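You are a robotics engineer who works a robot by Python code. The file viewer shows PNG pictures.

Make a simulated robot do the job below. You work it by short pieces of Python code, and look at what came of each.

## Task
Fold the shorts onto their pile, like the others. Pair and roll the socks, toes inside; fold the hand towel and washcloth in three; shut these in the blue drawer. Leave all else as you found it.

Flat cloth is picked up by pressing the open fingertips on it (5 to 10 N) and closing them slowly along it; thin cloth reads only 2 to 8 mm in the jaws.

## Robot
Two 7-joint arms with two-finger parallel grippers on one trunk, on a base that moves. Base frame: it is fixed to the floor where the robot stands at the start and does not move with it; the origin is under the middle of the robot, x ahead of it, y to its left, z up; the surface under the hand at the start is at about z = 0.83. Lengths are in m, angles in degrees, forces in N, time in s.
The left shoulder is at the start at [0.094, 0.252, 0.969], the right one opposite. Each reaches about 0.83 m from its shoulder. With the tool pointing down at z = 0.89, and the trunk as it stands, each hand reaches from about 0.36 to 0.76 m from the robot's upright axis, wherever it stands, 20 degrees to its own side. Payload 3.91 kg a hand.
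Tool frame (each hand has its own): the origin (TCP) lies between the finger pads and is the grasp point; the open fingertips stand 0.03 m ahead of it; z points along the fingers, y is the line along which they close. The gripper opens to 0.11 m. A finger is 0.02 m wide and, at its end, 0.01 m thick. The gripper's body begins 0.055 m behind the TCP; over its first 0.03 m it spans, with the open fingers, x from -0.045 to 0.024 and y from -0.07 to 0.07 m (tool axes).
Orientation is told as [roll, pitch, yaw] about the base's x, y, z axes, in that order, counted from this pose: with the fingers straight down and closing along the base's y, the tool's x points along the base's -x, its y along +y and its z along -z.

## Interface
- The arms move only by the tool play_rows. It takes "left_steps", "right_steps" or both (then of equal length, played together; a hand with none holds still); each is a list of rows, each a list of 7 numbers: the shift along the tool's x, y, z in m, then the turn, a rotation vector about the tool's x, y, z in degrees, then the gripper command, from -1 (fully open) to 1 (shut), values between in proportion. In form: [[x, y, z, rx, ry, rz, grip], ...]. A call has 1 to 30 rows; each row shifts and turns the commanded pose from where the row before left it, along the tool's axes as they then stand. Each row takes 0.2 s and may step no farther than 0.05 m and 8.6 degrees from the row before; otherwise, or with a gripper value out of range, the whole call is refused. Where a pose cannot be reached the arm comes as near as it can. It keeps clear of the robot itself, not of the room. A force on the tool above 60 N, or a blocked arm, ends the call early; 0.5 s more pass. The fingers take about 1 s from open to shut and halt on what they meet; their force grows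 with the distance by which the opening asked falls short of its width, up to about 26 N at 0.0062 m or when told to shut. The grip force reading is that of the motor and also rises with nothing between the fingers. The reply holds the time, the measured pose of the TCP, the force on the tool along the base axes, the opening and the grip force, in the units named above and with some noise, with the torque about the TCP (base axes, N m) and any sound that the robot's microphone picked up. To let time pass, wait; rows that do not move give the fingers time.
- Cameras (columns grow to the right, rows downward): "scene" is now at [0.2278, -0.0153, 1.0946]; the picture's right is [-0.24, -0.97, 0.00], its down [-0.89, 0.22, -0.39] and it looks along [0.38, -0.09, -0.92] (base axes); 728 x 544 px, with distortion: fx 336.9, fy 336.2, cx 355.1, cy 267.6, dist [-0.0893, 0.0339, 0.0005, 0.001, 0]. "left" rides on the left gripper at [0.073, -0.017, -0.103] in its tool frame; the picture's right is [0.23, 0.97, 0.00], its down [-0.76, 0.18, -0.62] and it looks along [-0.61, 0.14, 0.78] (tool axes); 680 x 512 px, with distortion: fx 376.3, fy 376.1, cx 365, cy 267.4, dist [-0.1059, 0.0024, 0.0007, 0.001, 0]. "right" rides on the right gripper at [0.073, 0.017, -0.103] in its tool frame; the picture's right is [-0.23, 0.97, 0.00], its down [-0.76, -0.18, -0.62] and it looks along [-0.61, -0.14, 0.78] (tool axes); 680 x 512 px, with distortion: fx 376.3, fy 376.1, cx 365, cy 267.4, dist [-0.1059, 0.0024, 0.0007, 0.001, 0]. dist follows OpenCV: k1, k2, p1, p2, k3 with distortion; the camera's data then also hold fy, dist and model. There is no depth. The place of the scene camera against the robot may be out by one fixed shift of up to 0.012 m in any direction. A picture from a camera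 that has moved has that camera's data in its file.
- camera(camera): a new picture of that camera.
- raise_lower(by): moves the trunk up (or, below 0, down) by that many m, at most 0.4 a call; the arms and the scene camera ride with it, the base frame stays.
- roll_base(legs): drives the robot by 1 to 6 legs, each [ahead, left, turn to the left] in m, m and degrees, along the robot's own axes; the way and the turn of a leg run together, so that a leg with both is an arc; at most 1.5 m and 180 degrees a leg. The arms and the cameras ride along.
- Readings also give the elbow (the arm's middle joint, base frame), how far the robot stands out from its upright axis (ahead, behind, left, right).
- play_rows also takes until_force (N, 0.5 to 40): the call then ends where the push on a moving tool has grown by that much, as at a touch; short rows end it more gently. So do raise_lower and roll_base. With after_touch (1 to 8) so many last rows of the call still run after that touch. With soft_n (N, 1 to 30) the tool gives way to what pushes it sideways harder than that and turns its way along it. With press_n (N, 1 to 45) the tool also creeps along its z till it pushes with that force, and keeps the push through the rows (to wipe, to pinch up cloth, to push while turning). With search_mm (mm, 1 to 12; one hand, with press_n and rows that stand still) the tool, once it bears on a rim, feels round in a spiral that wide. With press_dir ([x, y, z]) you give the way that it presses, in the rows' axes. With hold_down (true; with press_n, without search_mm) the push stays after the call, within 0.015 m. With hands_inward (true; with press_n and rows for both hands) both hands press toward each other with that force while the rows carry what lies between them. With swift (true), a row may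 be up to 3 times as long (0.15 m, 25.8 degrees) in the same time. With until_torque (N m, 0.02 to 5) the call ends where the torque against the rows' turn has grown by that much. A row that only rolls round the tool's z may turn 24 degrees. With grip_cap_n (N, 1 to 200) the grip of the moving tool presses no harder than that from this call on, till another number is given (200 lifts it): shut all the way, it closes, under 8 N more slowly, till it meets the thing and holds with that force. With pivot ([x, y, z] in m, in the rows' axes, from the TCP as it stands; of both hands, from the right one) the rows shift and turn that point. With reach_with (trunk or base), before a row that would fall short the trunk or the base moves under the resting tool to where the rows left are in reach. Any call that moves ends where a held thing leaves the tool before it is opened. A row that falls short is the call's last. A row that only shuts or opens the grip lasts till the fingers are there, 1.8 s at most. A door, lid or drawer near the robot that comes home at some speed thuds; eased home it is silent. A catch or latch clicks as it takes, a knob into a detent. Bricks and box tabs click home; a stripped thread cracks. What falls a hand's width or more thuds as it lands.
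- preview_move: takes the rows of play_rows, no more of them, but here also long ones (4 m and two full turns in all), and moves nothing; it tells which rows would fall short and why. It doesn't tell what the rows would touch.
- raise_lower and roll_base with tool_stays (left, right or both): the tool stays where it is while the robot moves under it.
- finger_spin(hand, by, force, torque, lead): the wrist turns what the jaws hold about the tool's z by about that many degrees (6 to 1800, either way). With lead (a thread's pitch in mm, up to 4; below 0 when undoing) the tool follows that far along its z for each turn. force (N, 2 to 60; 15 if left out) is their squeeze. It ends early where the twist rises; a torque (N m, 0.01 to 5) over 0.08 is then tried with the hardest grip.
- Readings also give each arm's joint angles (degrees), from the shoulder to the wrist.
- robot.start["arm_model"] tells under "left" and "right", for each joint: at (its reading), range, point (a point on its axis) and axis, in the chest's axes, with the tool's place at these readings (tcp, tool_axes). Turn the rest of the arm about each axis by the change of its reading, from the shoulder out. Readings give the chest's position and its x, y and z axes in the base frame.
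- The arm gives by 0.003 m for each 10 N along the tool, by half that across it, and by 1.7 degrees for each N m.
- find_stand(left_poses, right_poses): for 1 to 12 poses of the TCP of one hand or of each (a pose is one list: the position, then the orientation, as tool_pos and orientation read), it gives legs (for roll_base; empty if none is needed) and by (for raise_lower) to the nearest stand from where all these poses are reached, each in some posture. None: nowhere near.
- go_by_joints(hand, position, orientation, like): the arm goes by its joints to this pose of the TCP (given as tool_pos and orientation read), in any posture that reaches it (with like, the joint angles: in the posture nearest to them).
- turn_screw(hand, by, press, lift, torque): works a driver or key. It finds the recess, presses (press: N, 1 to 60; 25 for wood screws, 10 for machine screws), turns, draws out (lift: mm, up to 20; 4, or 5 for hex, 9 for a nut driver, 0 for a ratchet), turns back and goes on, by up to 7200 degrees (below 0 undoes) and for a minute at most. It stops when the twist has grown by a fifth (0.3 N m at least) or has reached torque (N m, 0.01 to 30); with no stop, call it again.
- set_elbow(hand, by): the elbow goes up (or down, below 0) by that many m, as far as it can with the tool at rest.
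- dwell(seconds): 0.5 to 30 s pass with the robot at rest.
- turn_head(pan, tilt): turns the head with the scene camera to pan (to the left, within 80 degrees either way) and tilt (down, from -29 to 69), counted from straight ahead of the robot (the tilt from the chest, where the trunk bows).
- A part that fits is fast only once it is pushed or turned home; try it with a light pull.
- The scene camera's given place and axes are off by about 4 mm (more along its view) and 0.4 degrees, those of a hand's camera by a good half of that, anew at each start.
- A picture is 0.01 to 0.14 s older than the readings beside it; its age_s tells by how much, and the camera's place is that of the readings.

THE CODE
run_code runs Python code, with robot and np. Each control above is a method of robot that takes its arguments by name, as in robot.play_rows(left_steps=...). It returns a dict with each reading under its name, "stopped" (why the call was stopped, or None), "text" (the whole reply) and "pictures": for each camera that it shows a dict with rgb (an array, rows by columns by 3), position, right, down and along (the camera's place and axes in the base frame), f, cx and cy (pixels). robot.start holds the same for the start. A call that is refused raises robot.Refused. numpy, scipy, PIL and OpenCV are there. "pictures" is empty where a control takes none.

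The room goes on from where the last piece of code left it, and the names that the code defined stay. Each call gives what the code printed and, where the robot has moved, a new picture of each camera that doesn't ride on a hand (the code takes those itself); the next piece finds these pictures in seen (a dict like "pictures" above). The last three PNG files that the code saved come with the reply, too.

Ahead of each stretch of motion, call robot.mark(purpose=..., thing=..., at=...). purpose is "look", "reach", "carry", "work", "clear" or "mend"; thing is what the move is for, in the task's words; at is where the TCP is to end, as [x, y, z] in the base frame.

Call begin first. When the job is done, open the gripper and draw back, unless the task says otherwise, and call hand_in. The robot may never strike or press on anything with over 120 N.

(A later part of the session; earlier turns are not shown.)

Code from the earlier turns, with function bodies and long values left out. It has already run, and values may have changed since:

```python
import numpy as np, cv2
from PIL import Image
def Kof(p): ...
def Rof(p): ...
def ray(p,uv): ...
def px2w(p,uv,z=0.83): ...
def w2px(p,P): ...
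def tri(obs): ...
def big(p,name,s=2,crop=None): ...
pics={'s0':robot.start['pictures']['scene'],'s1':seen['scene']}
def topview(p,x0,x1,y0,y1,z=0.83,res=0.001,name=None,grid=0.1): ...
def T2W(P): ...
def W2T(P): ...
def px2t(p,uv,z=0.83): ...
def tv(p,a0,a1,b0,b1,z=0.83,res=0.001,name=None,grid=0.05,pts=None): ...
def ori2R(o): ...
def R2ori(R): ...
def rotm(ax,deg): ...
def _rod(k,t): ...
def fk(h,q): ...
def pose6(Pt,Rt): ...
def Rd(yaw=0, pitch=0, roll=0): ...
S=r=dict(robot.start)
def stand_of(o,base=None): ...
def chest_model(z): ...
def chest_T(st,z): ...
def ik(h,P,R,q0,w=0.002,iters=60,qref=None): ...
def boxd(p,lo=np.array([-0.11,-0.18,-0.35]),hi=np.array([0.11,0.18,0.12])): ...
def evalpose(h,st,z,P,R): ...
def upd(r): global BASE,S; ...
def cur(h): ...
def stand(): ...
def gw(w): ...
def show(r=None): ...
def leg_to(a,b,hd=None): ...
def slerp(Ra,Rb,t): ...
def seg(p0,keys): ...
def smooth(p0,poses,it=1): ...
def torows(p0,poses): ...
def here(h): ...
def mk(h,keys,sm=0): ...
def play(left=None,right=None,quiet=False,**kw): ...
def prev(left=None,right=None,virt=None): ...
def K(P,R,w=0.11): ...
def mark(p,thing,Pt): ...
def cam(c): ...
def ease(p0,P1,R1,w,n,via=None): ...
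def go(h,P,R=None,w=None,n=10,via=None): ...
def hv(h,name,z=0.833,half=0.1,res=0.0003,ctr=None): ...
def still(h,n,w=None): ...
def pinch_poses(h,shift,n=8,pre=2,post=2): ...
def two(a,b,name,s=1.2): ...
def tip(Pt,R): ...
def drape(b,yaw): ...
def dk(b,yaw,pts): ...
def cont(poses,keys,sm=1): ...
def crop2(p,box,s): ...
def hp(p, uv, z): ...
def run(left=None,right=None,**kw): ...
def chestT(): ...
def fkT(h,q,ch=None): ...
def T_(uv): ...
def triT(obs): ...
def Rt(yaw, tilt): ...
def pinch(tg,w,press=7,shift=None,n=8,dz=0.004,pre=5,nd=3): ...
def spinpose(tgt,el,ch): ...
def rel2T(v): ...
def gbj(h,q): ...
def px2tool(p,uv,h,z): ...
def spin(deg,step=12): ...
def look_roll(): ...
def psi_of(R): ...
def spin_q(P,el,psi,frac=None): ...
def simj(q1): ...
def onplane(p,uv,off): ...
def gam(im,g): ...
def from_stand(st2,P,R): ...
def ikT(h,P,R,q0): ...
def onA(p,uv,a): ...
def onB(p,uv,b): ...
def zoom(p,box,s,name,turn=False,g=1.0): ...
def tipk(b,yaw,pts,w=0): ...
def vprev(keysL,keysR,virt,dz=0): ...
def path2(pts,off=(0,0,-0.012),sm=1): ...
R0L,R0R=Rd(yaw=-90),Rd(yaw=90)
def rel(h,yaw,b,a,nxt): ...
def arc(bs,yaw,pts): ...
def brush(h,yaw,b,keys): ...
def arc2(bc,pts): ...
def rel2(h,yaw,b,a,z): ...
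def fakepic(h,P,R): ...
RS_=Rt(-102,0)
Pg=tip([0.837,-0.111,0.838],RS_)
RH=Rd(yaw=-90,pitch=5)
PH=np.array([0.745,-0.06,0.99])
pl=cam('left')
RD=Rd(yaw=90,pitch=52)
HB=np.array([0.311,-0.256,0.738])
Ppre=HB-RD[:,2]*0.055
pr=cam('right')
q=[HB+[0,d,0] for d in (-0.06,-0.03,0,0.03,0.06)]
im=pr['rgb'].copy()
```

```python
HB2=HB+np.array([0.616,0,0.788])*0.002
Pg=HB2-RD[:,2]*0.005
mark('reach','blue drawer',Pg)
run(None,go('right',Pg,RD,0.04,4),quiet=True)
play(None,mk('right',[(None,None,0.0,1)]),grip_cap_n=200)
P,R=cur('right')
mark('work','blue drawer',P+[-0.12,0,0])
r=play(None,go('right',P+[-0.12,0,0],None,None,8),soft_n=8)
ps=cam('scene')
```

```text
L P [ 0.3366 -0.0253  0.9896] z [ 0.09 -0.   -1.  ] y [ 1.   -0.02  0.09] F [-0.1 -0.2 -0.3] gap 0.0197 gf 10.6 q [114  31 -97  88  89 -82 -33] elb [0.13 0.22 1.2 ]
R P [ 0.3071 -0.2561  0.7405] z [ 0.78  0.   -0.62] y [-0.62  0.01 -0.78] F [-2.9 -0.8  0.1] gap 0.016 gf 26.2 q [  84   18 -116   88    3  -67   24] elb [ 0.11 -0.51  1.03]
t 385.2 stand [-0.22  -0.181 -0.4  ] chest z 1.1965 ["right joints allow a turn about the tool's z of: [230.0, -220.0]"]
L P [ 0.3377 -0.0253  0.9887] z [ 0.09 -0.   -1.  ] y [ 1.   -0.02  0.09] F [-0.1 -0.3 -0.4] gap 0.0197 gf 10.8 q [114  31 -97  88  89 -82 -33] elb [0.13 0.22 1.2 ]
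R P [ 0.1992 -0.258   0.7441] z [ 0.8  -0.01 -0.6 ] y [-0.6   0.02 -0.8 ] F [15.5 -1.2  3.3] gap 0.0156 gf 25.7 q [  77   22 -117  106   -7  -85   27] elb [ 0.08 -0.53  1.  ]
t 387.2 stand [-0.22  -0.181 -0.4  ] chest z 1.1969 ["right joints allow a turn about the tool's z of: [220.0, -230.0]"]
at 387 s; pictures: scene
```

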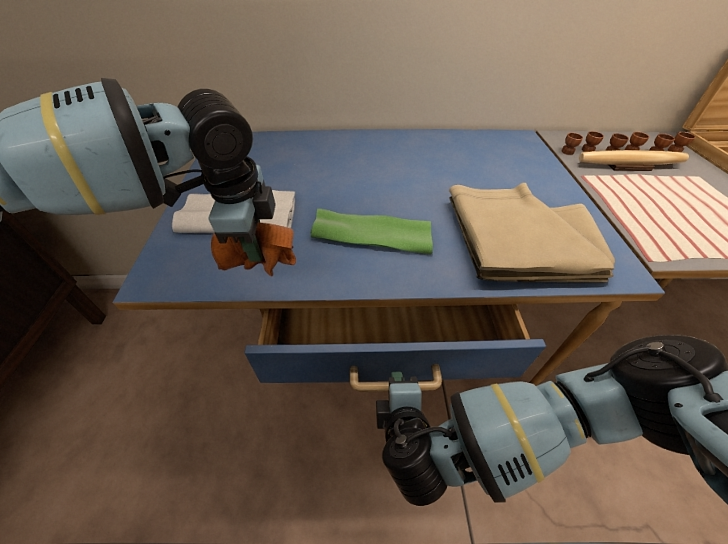

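```python
P,R=cur('right')
mark('work','blue drawer',[0.015,-0.257,0.742])
r=play(None,mk('right',[(np.array([0.11,-0.257,0.742]),None,None,5)]),soft_n=8)
r=play(None,mk('right',[(np.array([0.012,-0.257,0.742]),None,None,10)]),until_force=10)
ps=cam('scene'); big(ps,'s.png',1.5)
```

```text
L P [ 0.3374 -0.0256  0.989 ] z [ 0.09 -0.   -1.  ] y [ 1.   -0.02  0.09] F [-0.2 -0.2 -0.2] gap 0.0197 gf 11.0 q [114  31 -97  88  89 -82 -33] elb [0.13 0.22 1.21]
R P [ 0.1092 -0.259   0.7443] z [ 0.8  -0.01 -0.6 ] y [-0.6   0.02 -0.8 ] F [14.7 -6.4  8.8] gap 0.0156 gf 25.7 q [  70   22 -120  115  -15  -98   28] elb [ 0.05 -0.53  0.97]
t 388.6 stand [-0.22  -0.181 -0.4  ] chest z 1.1969 ["right joints allow a turn about the tool's z of: [200.0, -230.0]"]
L P [ 0.3375 -0.0257  0.9895] z [ 0.09 -0.   -1.  ] y [ 1.   -0.02  0.09] F [ 0.  -0.2 -0.1] gap 0.0197 gf 10.5 q [114  31 -97  88  89 -82 -33] elb [0.13 0.22 1.21]
R P [ 0.012  -0.2609  0.7444] z [ 0.8  -0.02 -0.6 ] y [-0.6   0.02 -0.8 ] F [ 15.7 -12.5  11.5] gap 0.0156 gf 26.0 q [  51   24 -116  119  -33 -106   19] elb [-0.03 -0.54  0.91]
t 393.0 stand [-0.22  -0.181 -0.4  ] chest z 1.1973 ["right joints allow a turn about the tool's z of: [80.0, -220.0]"]
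at 393 s; pictures: scene, s.png
```

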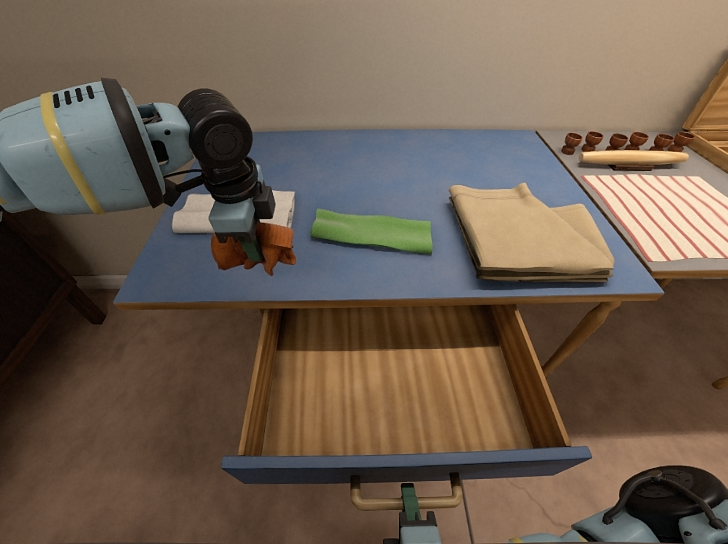

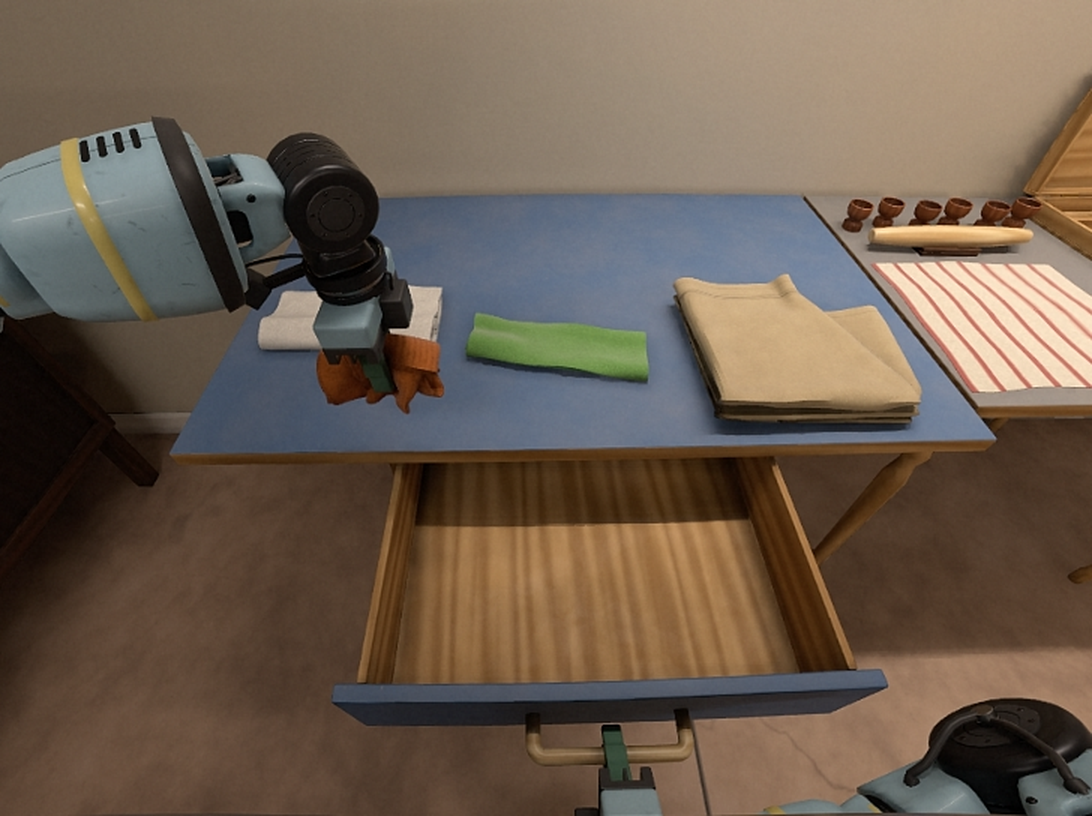

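```python
mark('clear','blue drawer',cur('right')[0])
play(None,mk('right',[(None,None,0.045,1)]))
ps=cam('scene'); pl=cam('left'); pr=cam('right'); pics['s16']=ps; pics['l16']=pl; pics['r16']=pr
zoom(ps,(200,290,620,500),3.5,'a.png',g=0.8)
zoom(pl,(0,0,680,512),1.8,'b.png',turn=True,g=0.6)
zoom(pr,(0,0,680,512),1.5,'c.png',turn=True,g=0.7)
```

```text
L P [ 0.3365 -0.0252  0.99  ] z [ 0.09 -0.   -1.  ] y [ 1.   -0.02  0.09] F [-0.  -0.1 -0.4] gap 0.0197 gf 10.9 q [114  31 -97  88  89 -82 -33] elb [0.13 0.22 1.21]
R P [ 0.0124 -0.2609  0.7448] z [ 0.8  -0.02 -0.6 ] y [-0.6   0.02 -0.8 ] F [ 0.1 -0.2  0.8] gap 0.0449 gf 0.0 q [  50   24 -116  119  -33 -106   19] elb [-0.03 -0.54  0.91]
t 394.4 stand [-0.22  -0.181 -0.4  ] chest z 1.1973 ["right joints allow a turn about the tool's z of: [120.0, -230.0]"]
at 394 s; pictures: scene, a.png, b.png, c.png
```

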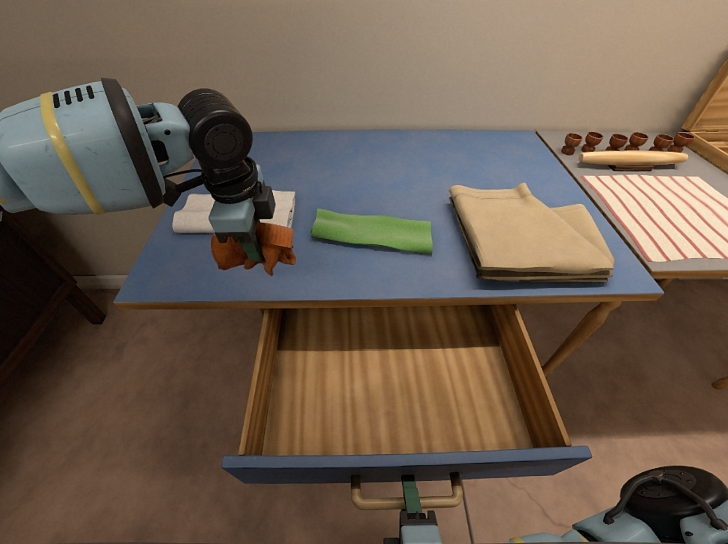

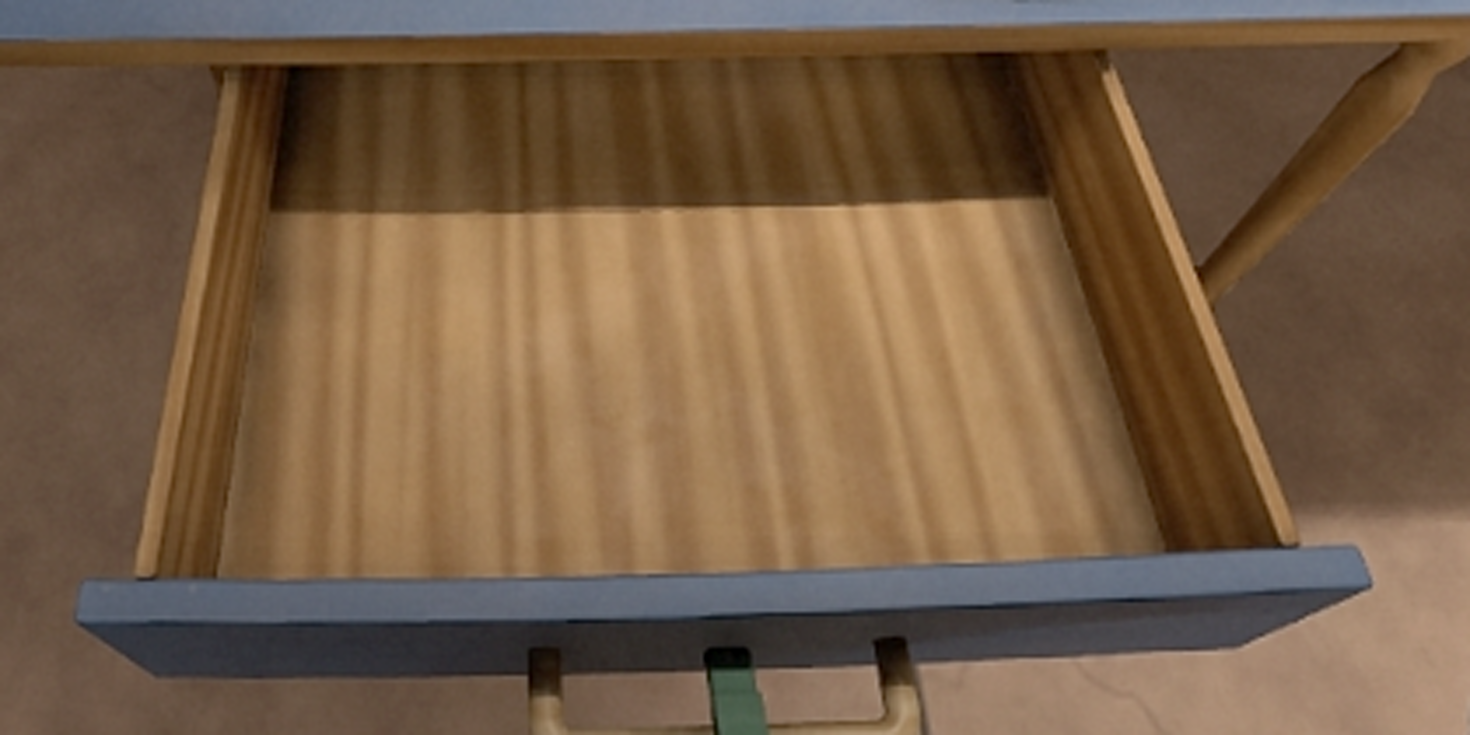

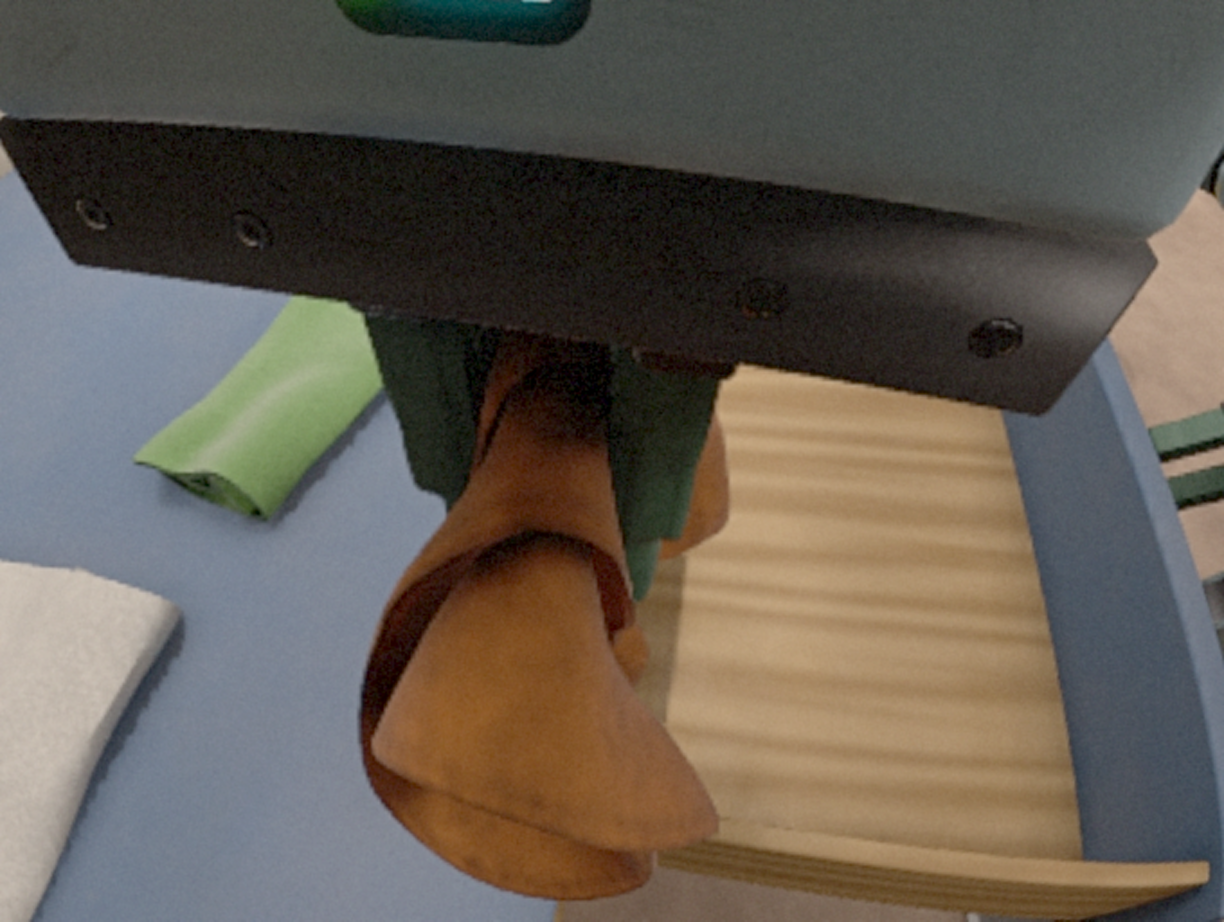

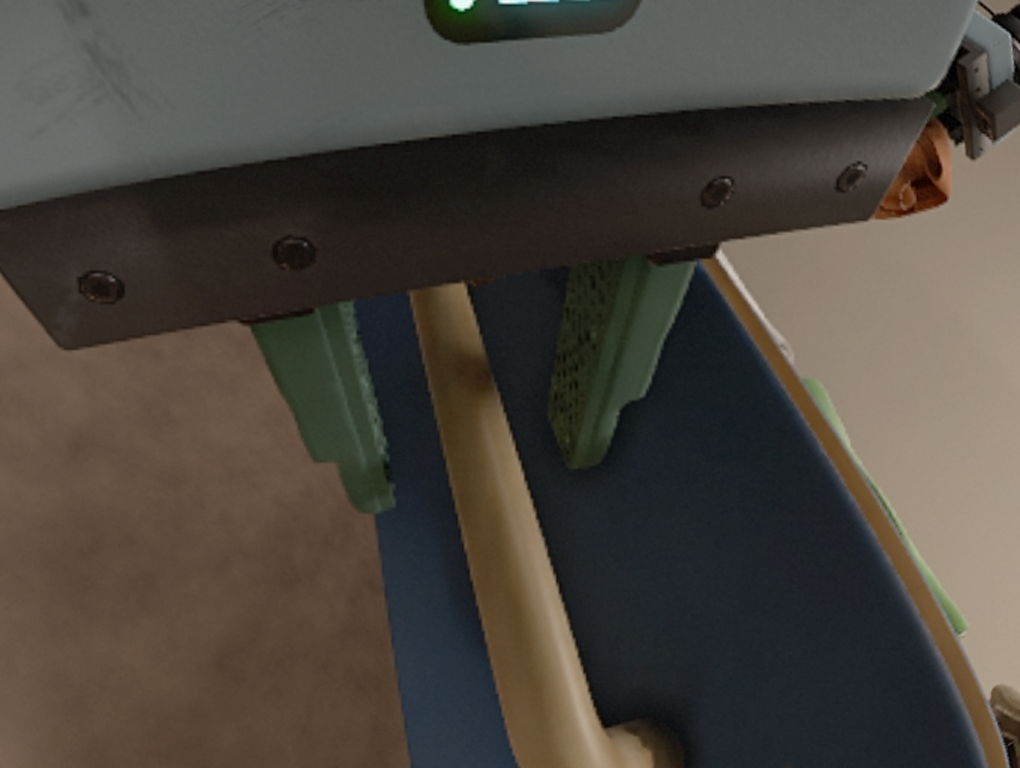

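```python
f=lambda x,y:(200+x/3.5,290+y/3.5)
g=lambda x,y:T_((x/1.8,y/1.8))
print('left wall top inner at front',triT([(ps,f(156,577)),(pl,g(1206,863))]))
for z in (0.79,0.80):
    print(z,'front top corners',np.round(px2t(ps,[f(80,582),f(77,620),f(1358,545),f(1372,585)],z),3).tolist())
    print(z,'wall top inner',np.round(px2t(ps,[f(156,577),f(240,70),f(1282,545),f(1100,70)],z),3).tolist())
for z in (0.67,0.68,0.69,0.70):
    print(z,'floor edges',np.round(px2t(ps,[f(217,577),f(272,210),f(1167,551),f(1050,197)],z),3).tolist(),'front',np.round(px2t(pl,[g(1083,858),g(1005,420)],z),3).tolist())
print('front bottom',np.round(onA(ps,[f(157,677),f(1238,648)],0.06),3))
```

```text
left wall top inner at front (array([ 0.0755, -0.0077,  0.7854]), [array([ 0.2, -0.1]), array([-0.1, -0.2])])
0.79 front top corners [[0.072, 0.025, 0.79], [0.057, 0.023, 0.79], [0.077, -0.548, 0.79], [0.061, -0.547, 0.79]]
0.79 wall top inner [[0.074, -0.009, 0.79], [0.346, -0.005, 0.79], [0.078, -0.513, 0.79], [0.34, -0.511, 0.79]]
0.8 front top corners [[0.07, 0.021, 0.8], [0.055, 0.019, 0.8], [0.075, -0.542, 0.8], [0.059, -0.54, 0.8]]
0.8 wall top inner [[0.072, -0.012, 0.8], [0.34, -0.009, 0.8], [0.076, -0.507, 0.8], [0.333, -0.506, 0.8]]
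0.67 floor edges [[0.101, -0.006, 0.67], [0.32, -0.007, 0.67], [0.104, -0.519, 0.67], [0.322, -0.516, 0.67]] front [[0.071, -0.032, 0.67], [0.069, -0.358, 0.67]]
0.68 floor edges [[0.099, -0.008, 0.68], [0.314, -0.009, 0.68], [0.102, -0.514, 0.68], [0.316, -0.511, 0.68]] front [[0.077, -0.031, 0.68], [0.075, -0.348, 0.68]]
0.69 floor edges [[0.096, -0.011, 0.69], [0.309, -0.012, 0.69], [0.1, -0.509, 0.69], [0.311, -0.506, 0.69]] front [[0.082, -0.029, 0.69], [0.08, -0.339, 0.69]]
0.7 floor edges [[0.094, -0.013, 0.7], [0.304, -0.014, 0.7], [0.098, -0.504, 0.7], [0.305, -0.501, 0.7]] front [[0.088, -0.027, 0.7], [0.086, -0.329, 0.7]]
front bottom [[ 0.06   0.031  0.623]
 [ 0.06  -0.552  0.648]]
at 394 s; pictures: none, as the robot has not moved
```

```python
P,R=cur('right')
R_=mk('right',[(P-R[:,2]*0.04,None,None,2),(np.array([0.0,-0.275,0.83]),Rd(yaw=90,pitch=42),0.045,3),(np.array([0.12,-0.32,0.91]),Rd(yaw=90,pitch=22),0.042,5),(np.array([0.30,-0.335,0.965]),Rd(yaw=90,pitch=5),0.04,6)],1)
RP=Rd(yaw=-90,pitch=0)
Pd=tip([0.17,-0.098,0.708],RP)
L=go('left',Pd,RP,None,16,via=[[0.20,-0.07,0.97],[0.17,-0.098,0.87]])
print(np.round([np.linalg.norm(l[0]-r[0]) for l,r in zip(L,R_)],2))
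mark('carry','socks',Pd-[0,0,0.02])
run(L,R_)
r=play(mk('left',[(Pd-[0,0,0.026],None,None,6)]),None,until_force=2.5)
pl=cam('left'); zoom(pl,(0,150,680,512),1.8,'b.png',turn=True,g=0.6)
```

```text
[0.46 0.45 0.42 0.39 0.36 0.32 0.29 0.26 0.25 0.24 0.25 0.26 0.28 0.3  0.33 0.35]
Traceback (most recent call last):
  File "code129", line 8, in <module>
    run(L,R_)
    ~~~^^^^^^
  File "code33", line 7, in run
    if not t.startswith('every row is in reach'): raise RuntimeError('preview: '+t)
                                                  ^^^^^^^^^^^^^^^^^^^^^^^^^^^^^^^^^
RuntimeError: preview: right hand would fall short: row 1, 2, 3 (row 1: the arm would meet the robot's body; short by 0.009 m and 0.0 degrees; another posture of the arm reaches the last pose; with reach_with the robot looks for a place from which the rows are in reach)
at 394 s; pictures: scene
```

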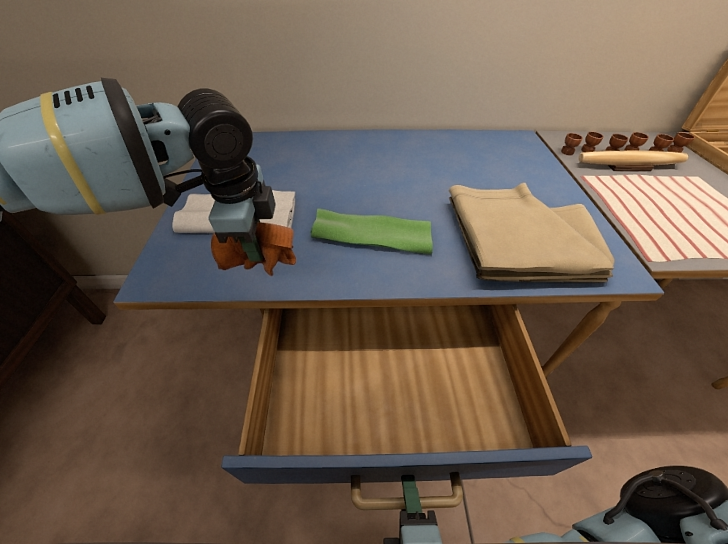

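```python
B=P+R[:,2]*0.005
def kb(d,p,w,n): 
    Rr=Rd(yaw=90,pitch=p); return (B-Rr[:,2]*d,Rr,w,n)
R_=mk('right',[kb(0.022,42,0.042,2),kb(0.05,30,0.04,2),(np.array([0.015,-0.28,0.85]),Rd(yaw=90,pitch=20),0.04,3),(np.array([0.13,-0.325,0.92]),Rd(yaw=90,pitch=12),0.04,4),(np.array([0.30,-0.335,0.965]),Rd(yaw=90,pitch=5),0.04,5)],1)
t=prev(L,R_); print(t)
if t.startswith('every'):
    mark('carry','socks',Pd-[0,0,0.02])
    run(L,R_)
    r=play(mk('left',[(Pd-[0,0,0.026],None,None,6)]),None,until_force=2.5)
    pl=cam('left'); zoom(pl,(0,150,680,512),1.8,'b.png',turn=True,g=0.6)
```

```text
every row is in reach
L P [ 0.17   -0.0989  0.7375] z [ 0.   -0.01 -1.  ] y [1. 0. 0.] F [-0.  -0.3 -0.1] gap 0.0197 gf 10.6 q [  90   23 -111   98   64  -66   -4] elb [0.12 0.17 1.06]
R P [ 0.2975 -0.3225  0.9541] z [ 0.06  0.   -1.  ] y [-1.   -0.03 -0.06] F [-0.3 -1.   0.5] gap 0.0418 gf 0.1 q [  88   29  -67   95   68 -101  -33] elb [ 0.11 -0.57  1.08]
t 398.1 stand [-0.22  -0.181 -0.4  ] chest z 1.1973 ["left joints allow a turn about the tool's z of: [180.0, -240.0]", "right joints allow a turn about the tool's z of: [210.0, -140.0]"]
STOPPED: stopped in row 5 (left hand): the force on the tool changed by as much as was asked; the commanded pose now lies on the row's line, as far along as the tool got
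L P [ 0.1708 -0.098   0.7233] z [ 0.   -0.01 -1.  ] y [1. 0. 0.] F [-0.3 -0.5  1. ] gap 0.0197 gf 11.0 q [  88   22 -111   96   63  -64   -5] elb [0.12 0.17 1.06]
R P [ 0.2972 -0.3226  0.9536] z [ 0.06  0.   -1.  ] y [-1.   -0.03 -0.06] F [-0.3 -1.   0.5] gap 0.0418 gf 0.1 q [  88   29  -67   96   68 -101  -33] elb [ 0.11 -0.57  1.08]
t 399.8 stand [-0.22  -0.181 -0.4  ] chest z 1.1973 ["left joints allow a turn about the tool's z of: [180.0, -240.0]", "stopped in row 5 (left hand): the force on the tool changed by as much as was asked; the commanded pose now lies on the row's line, as far along as the tool got"]
at 400 s; pictures: scene, b.png
```

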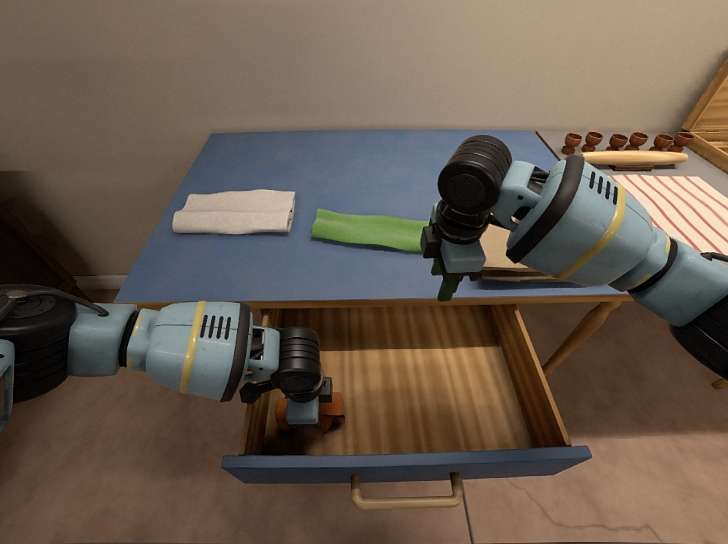

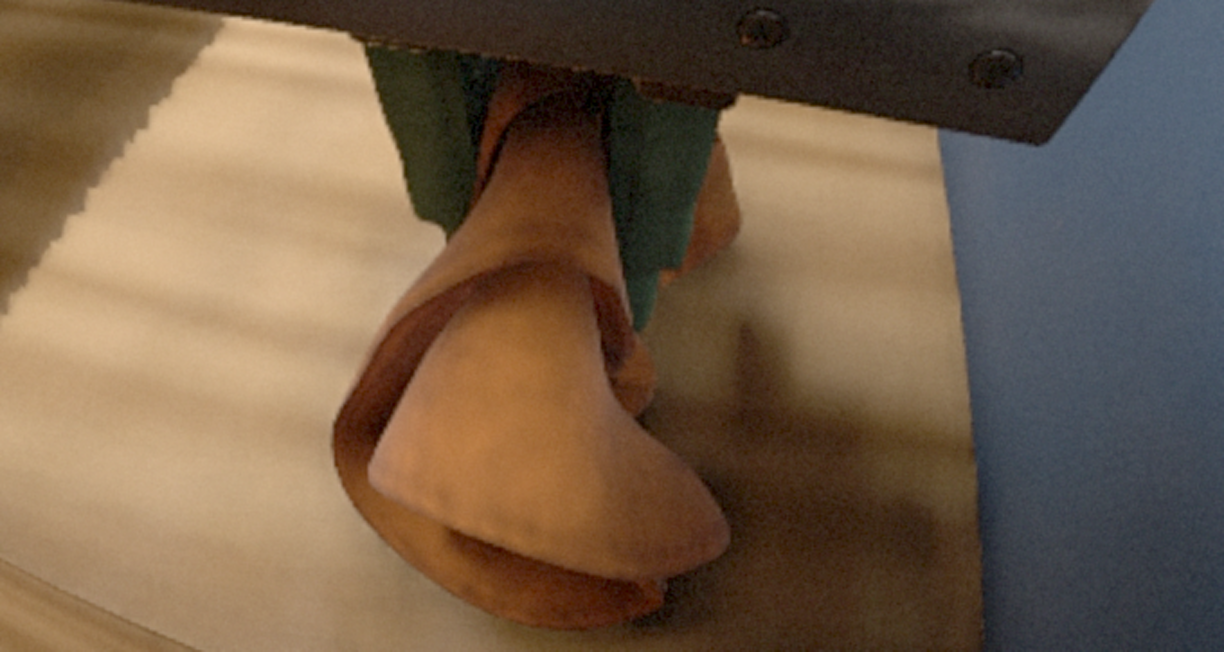

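```python
P,R=cur('left')
L=mk('left',[(P+[0,0,-0.001],None,0.05,3),(P+[0,0,0.002],None,0.098,3),(P+[0,0,0.09],None,0.10,3)],0)
mark('clear','socks',L[-1][0])
run(L,None,grip_cap_n=200)
pl=cam('left'); zoom(pl,(0,150,680,512),1.8,'b.png',turn=True,g=0.6)
ps=cam('scene'); zoom(ps,(240,350,400,470),6,'a.png',g=0.7)
```

```text
L P [ 0.1704 -0.0979  0.8133] z [ 0.  0. -1.] y [ 1. -0.  0.] F [ 0.1 -0.4  0. ] gap 0.1013 gf 0.0 q [  97   26 -107  108   70  -73   -2] elb [0.13 0.19 1.11]
R P [ 0.2973 -0.3226  0.9535] z [ 0.06  0.   -1.  ] y [-1.   -0.03 -0.06] F [-0.3 -0.9  0.4] gap 0.0418 gf 0.0 q [  88   29  -67   95   68 -101  -33] elb [ 0.11 -0.57  1.08]
t 407.7 stand [-0.22  -0.181 -0.4  ] chest z 1.1975 ["left joints allow a turn about the tool's z of: [170.0, -210.0]"]
at 408 s; pictures: scene, b.png, a.png
```

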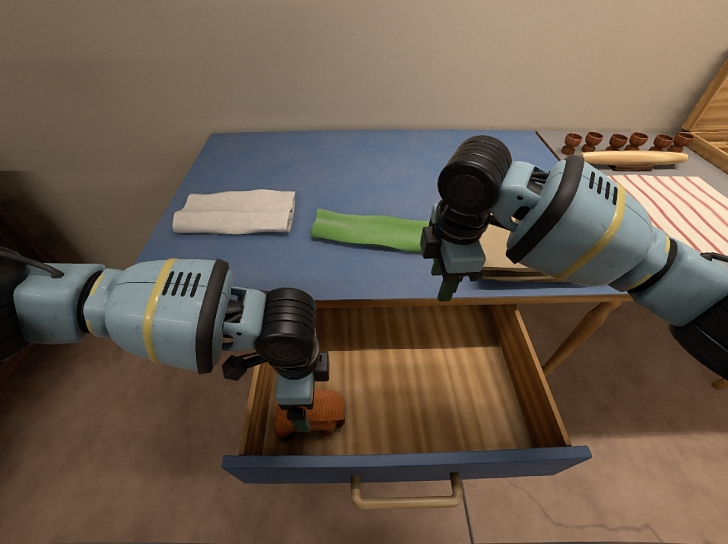

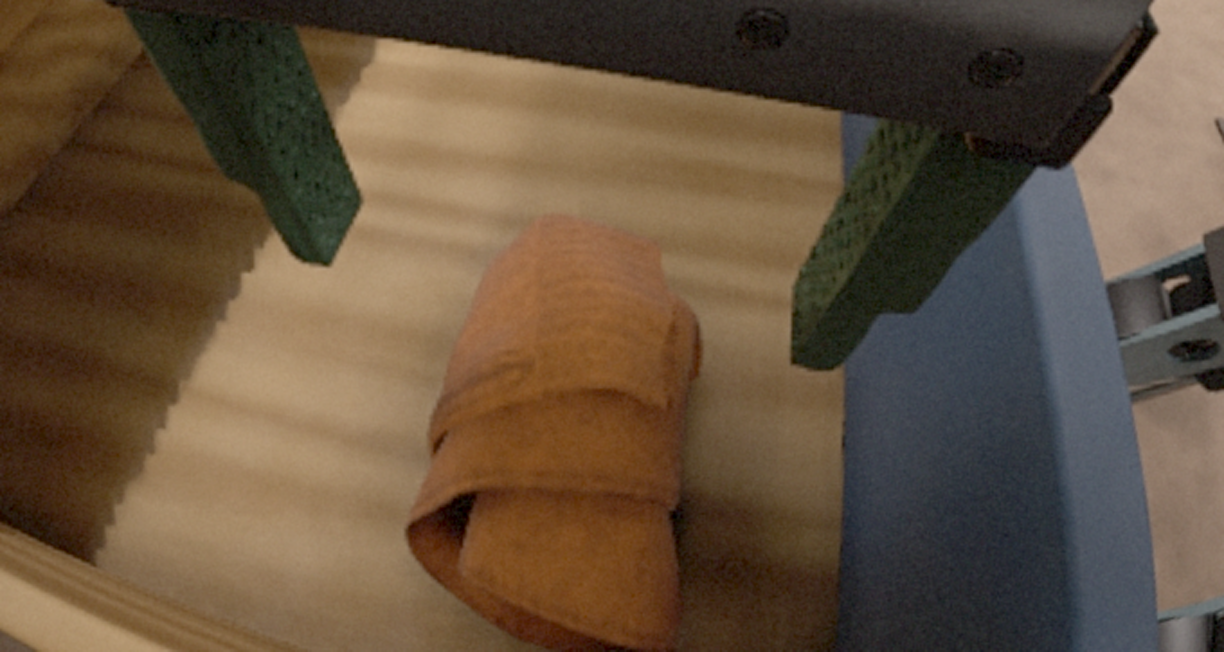

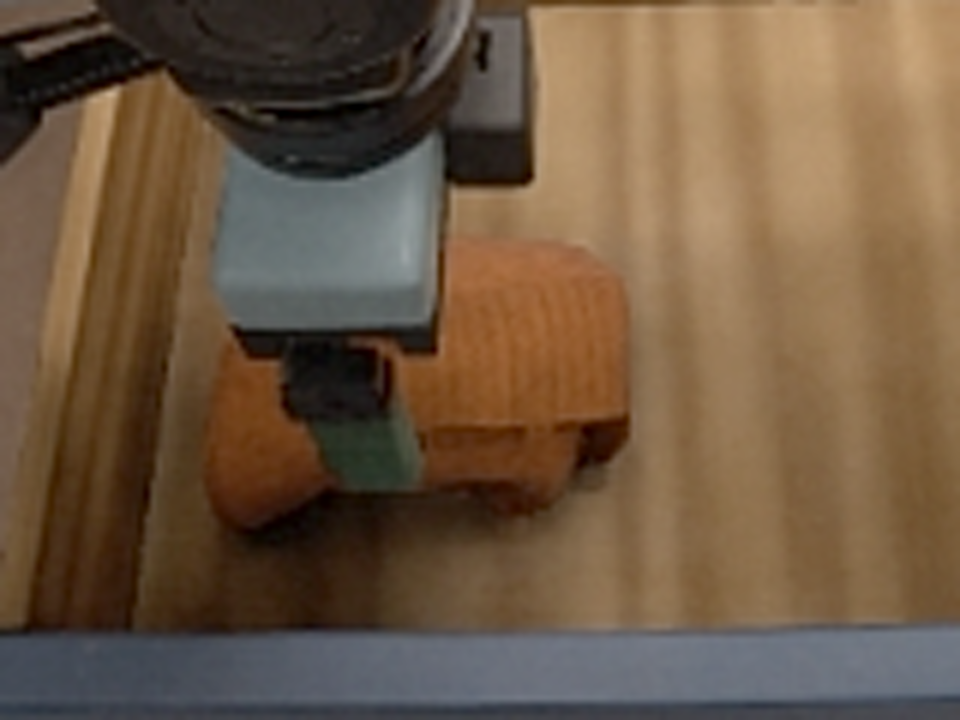

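```python
pics['s17']=ps
tv(pics['s15'],0.42,0.64,-0.40,-0.04,z=0.85,res=0.0003,name='a.png',grid=0.02)
ywc=-10.5
RWL,RWR=Rd(yaw=-90+ywc),Rd(yaw=90+ywc)
for st_ in [(-0.105,-0.27,0),(-0.1,-0.25,-3)]:
    print(st_,vprev([(np.array([0.4,-0.115,0.95]),RWL),(np.array([0.556,-0.118,0.90]),RWL),(np.array([0.556,-0.118,0.862]),RWL)],[(np.array([0.4,-0.335,0.95]),RWR),(np.array([0.52,-0.335,0.90]),RWR),(np.array([0.52,-0.335,0.866]),RWR)],st_)[:500])
for st_ in [(-0.075,0.105,0),(-0.06,0.105,0)]:
    print(st_,vprev([(np.array([0.5,0.22,0.95]),R0L),(np.array([0.635,0.22,0.90]),R0L),(np.array([0.635,0.22,0.862]),R0L)],[(np.array([0.5,-0.01,0.95]),R0R),(np.array([0.635,-0.01,0.90]),R0R),(np.array([0.635,-0.01,0.866]),R0R)],st_)[:500])
print(S['text'][-420:])
print(W2T(ps['position'])-np.r_[stand()[:2],0])
```

```text
(-0.105, -0.27, 0) every row is in reach
(-0.1, -0.25, -3) every row is in reach
(-0.075, 0.105, 0) left hand would fall short: row 2, 3 (row 2: the arm is stretched; short by 0.044 m and 0.0 degrees; the last pose is in reach with the trunk moved by -0.2 m; with reach_with the robot looks for a place from which the rows are in reach)
right hand would fall short: row 2, 3 (row 2: the arm is stretched; short by 0.043 m and 0.0 degrees; the last pose is in reach with the trunk moved by -0.15 m; with reach_with the robot looks for a place from which the rows are in reach)
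(-0.06, 0.105, 0) left hand would fall short: row 2, 3 (row 2: the arm is stretched; short by 0.029 m and 0.0 degrees; the last pose is in reach with the trunk moved by -0.1 m; with reach_with the robot looks for a place from which the rows are in reach)
right hand would fall short: row 2, 3 (row 2: the arm is stretched; short by 0.028 m and 0.0 degrees; the last pose is in reach with the trunk moved by -0.1 m; with reach_with the robot looks for a place from which the rows are in reach)
5.4, 67.6, -101.1, -32.6]
right_elbow: [0.336, -0.471, 1.084]
left joints allow a turn about the tool's z of: [170.0, -210.0]
trunk travel left (down, up): [-0.448, 0.066]
robot x, y, heading: [-0.1248, -0.2561, 24.3]
stands out: [0.58, 0.28, 0.44, 0.46]
chest position: [-0.1008, -0.2405, 1.1975]
chest axes: [[0.8528, 0.3818, -0.3564], [-0.4086, 0.9127, -0.0001], [0.3252, 0.1457, 0.9343]]
head pan, tilt: [-0.1, 48.0]
[0.1722 0.0025 1.3568]
at 408 s; pictures: scene, a.png
```

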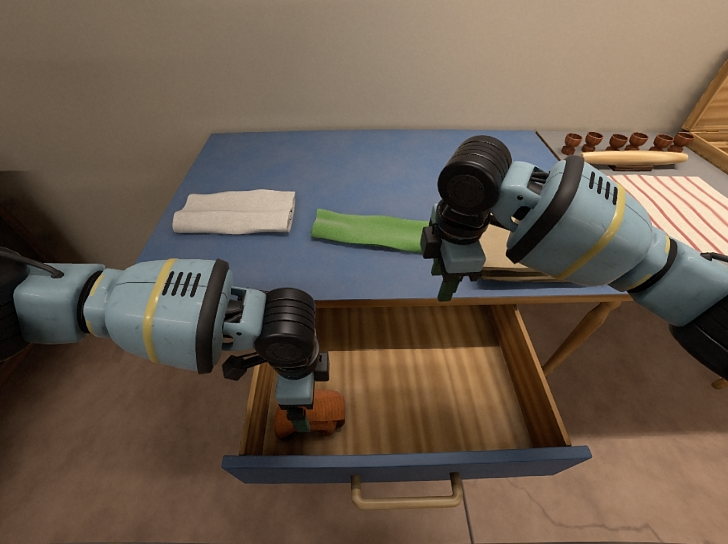

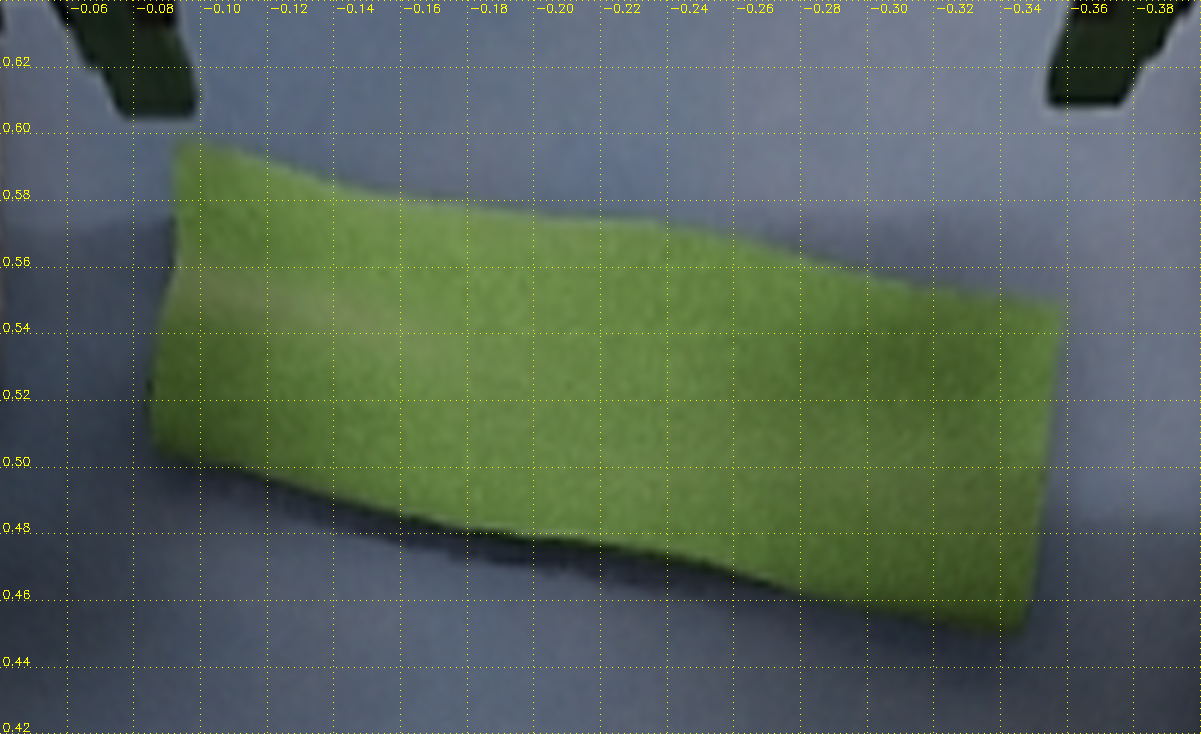

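```python
ST=(-0.11,-0.27,0)
tL=np.array([0.556,-0.119,0.925]); tR=np.array([0.519,-0.332,0.925])
PL,RL=from_stand(ST,tL,RWL); PR,RR=from_stand(ST,tR,RWR)
mark('reach','washcloth',tL)
run(go('left',PL,RL,0.04,12,via=[[0.19,-0.07,0.95],[0.33,-0.03,0.96]]),go('right',PR,RR,0.04,12),quiet=True)
upd(robot.roll_base(legs=[leg_to(*ST)])); show()
hv('left','b.png',z=0.845,half=0.07,res=0.00025); hv('right','c.png',z=0.845,half=0.07,res=0.00025);
```

```text
L P [ 0.5576 -0.1188  0.9229] z [-0.01 -0.   -1.  ] y [ 0.98 -0.18 -0.01] F [ 0.3 -0.3  0. ] gap 0.0401 gf 0.1 q [105   5 -94  30  91 -83 -75] elb [ 0.27 -0.01  1.15]
R P [ 0.5192 -0.3327  0.925 ] z [ 0. -0. -1.] y [-0.98  0.18 -0.  ] F [-0.6 -0.4  0. ] gap 0.0418 gf 0.0 q [ 95   2 -68  44  64 -93 -41] elb [ 0.26 -0.5   1.11]
t 412.6 stand [-0.111 -0.263 -0.4  ] chest z 1.1979 []
at 413 s; pictures: scene, b.png, c.png
```

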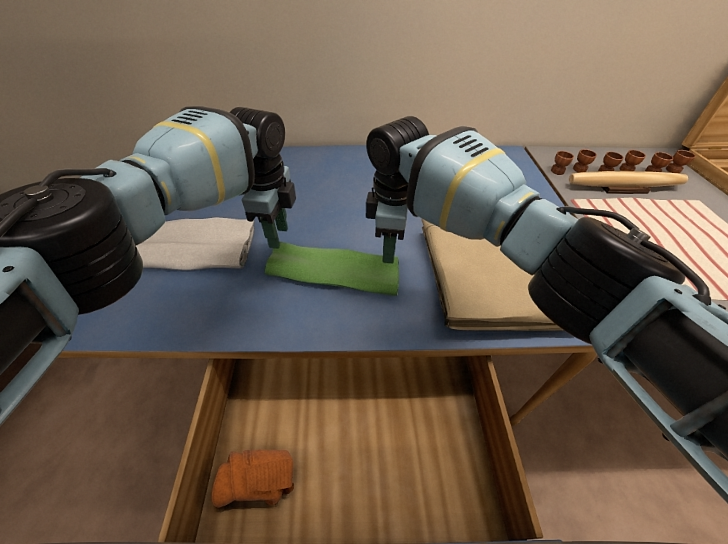

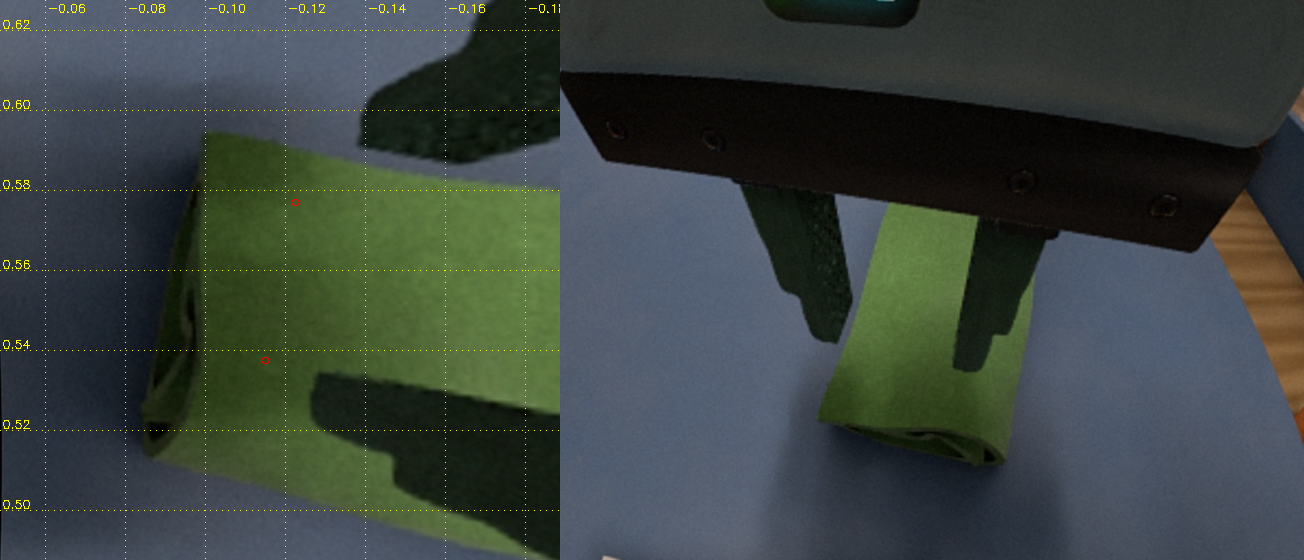

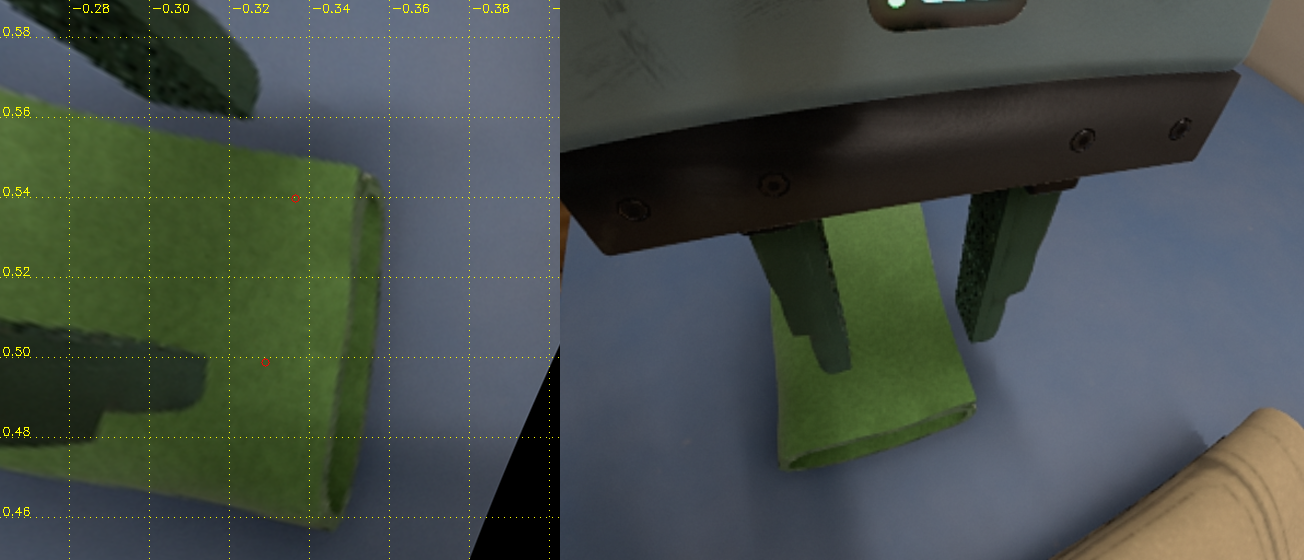

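```python
def pinch2(tg,w,press=7,cap=10,n=8,nd=5,pre=4,shift=None):
    kw={h:go(h,tip(np.array(P),R),R,w,nd) for h,(P,R) in tg.items()}
    run(kw.get('left'),kw.get('right'),quiet=True)
    kw={h:pinch_poses(h,(shift or {}).get(h,[0,0,0]),n=n,pre=pre,post=1) for h in tg}
    r=play(kw.get('left'),kw.get('right'),press_n=press,grip_cap_n=cap,quiet=True)
    if r['stopped'] and 'left the tool' in r['stopped']:
        print('note:',r['stopped'])
        kw={h:[(*cur(h),1.0)]*2 for h in tg}
        r=play(kw.get('left'),kw.get('right'),press_n=press,quiet=True)
    show(r); return r
mark('reach','washcloth',[0.55,-0.118,0.868])
r=pinch2({'left':([0.5505,-0.119,0.839],RWL),'right':([0.516,-0.331,0.842],RWR)},0.048)
pl=cam('left'); pr=cam('right')
Image.fromarray(np.hstack([crop2(pl,(170,170,470,420),2.6),crop2(pr,(180,170,480,420),2.6)])).save('h.png')
```

```text
L P [ 0.55   -0.1195  0.8678] z [ 0.   -0.01 -1.  ] y [ 0.98 -0.19  0.  ] F [-0.2 -1.   7.1] gap 0.015 gf 8.9 q [ 99   4 -93  28  88 -78 -76] elb [ 0.26 -0.02  1.12]
R P [ 0.5152 -0.3294  0.8725] z [-0.  0. -1.] y [-0.98  0.18  0.  ] F [-1.   0.   6.9] gap 0.019 gf 8.1 q [ 91  -1 -68  39  61 -88 -44] elb [ 0.25 -0.49  1.09]
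t 418.1 stand [-0.111 -0.263 -0.4  ] chest z 1.1983 ["left joints allow a turn about the tool's z of: [90.0, -240.0]", "right joints allow a turn about the tool's z of: [220.0, -130.0]"]
at 418 s; pictures: scene, h.png
```

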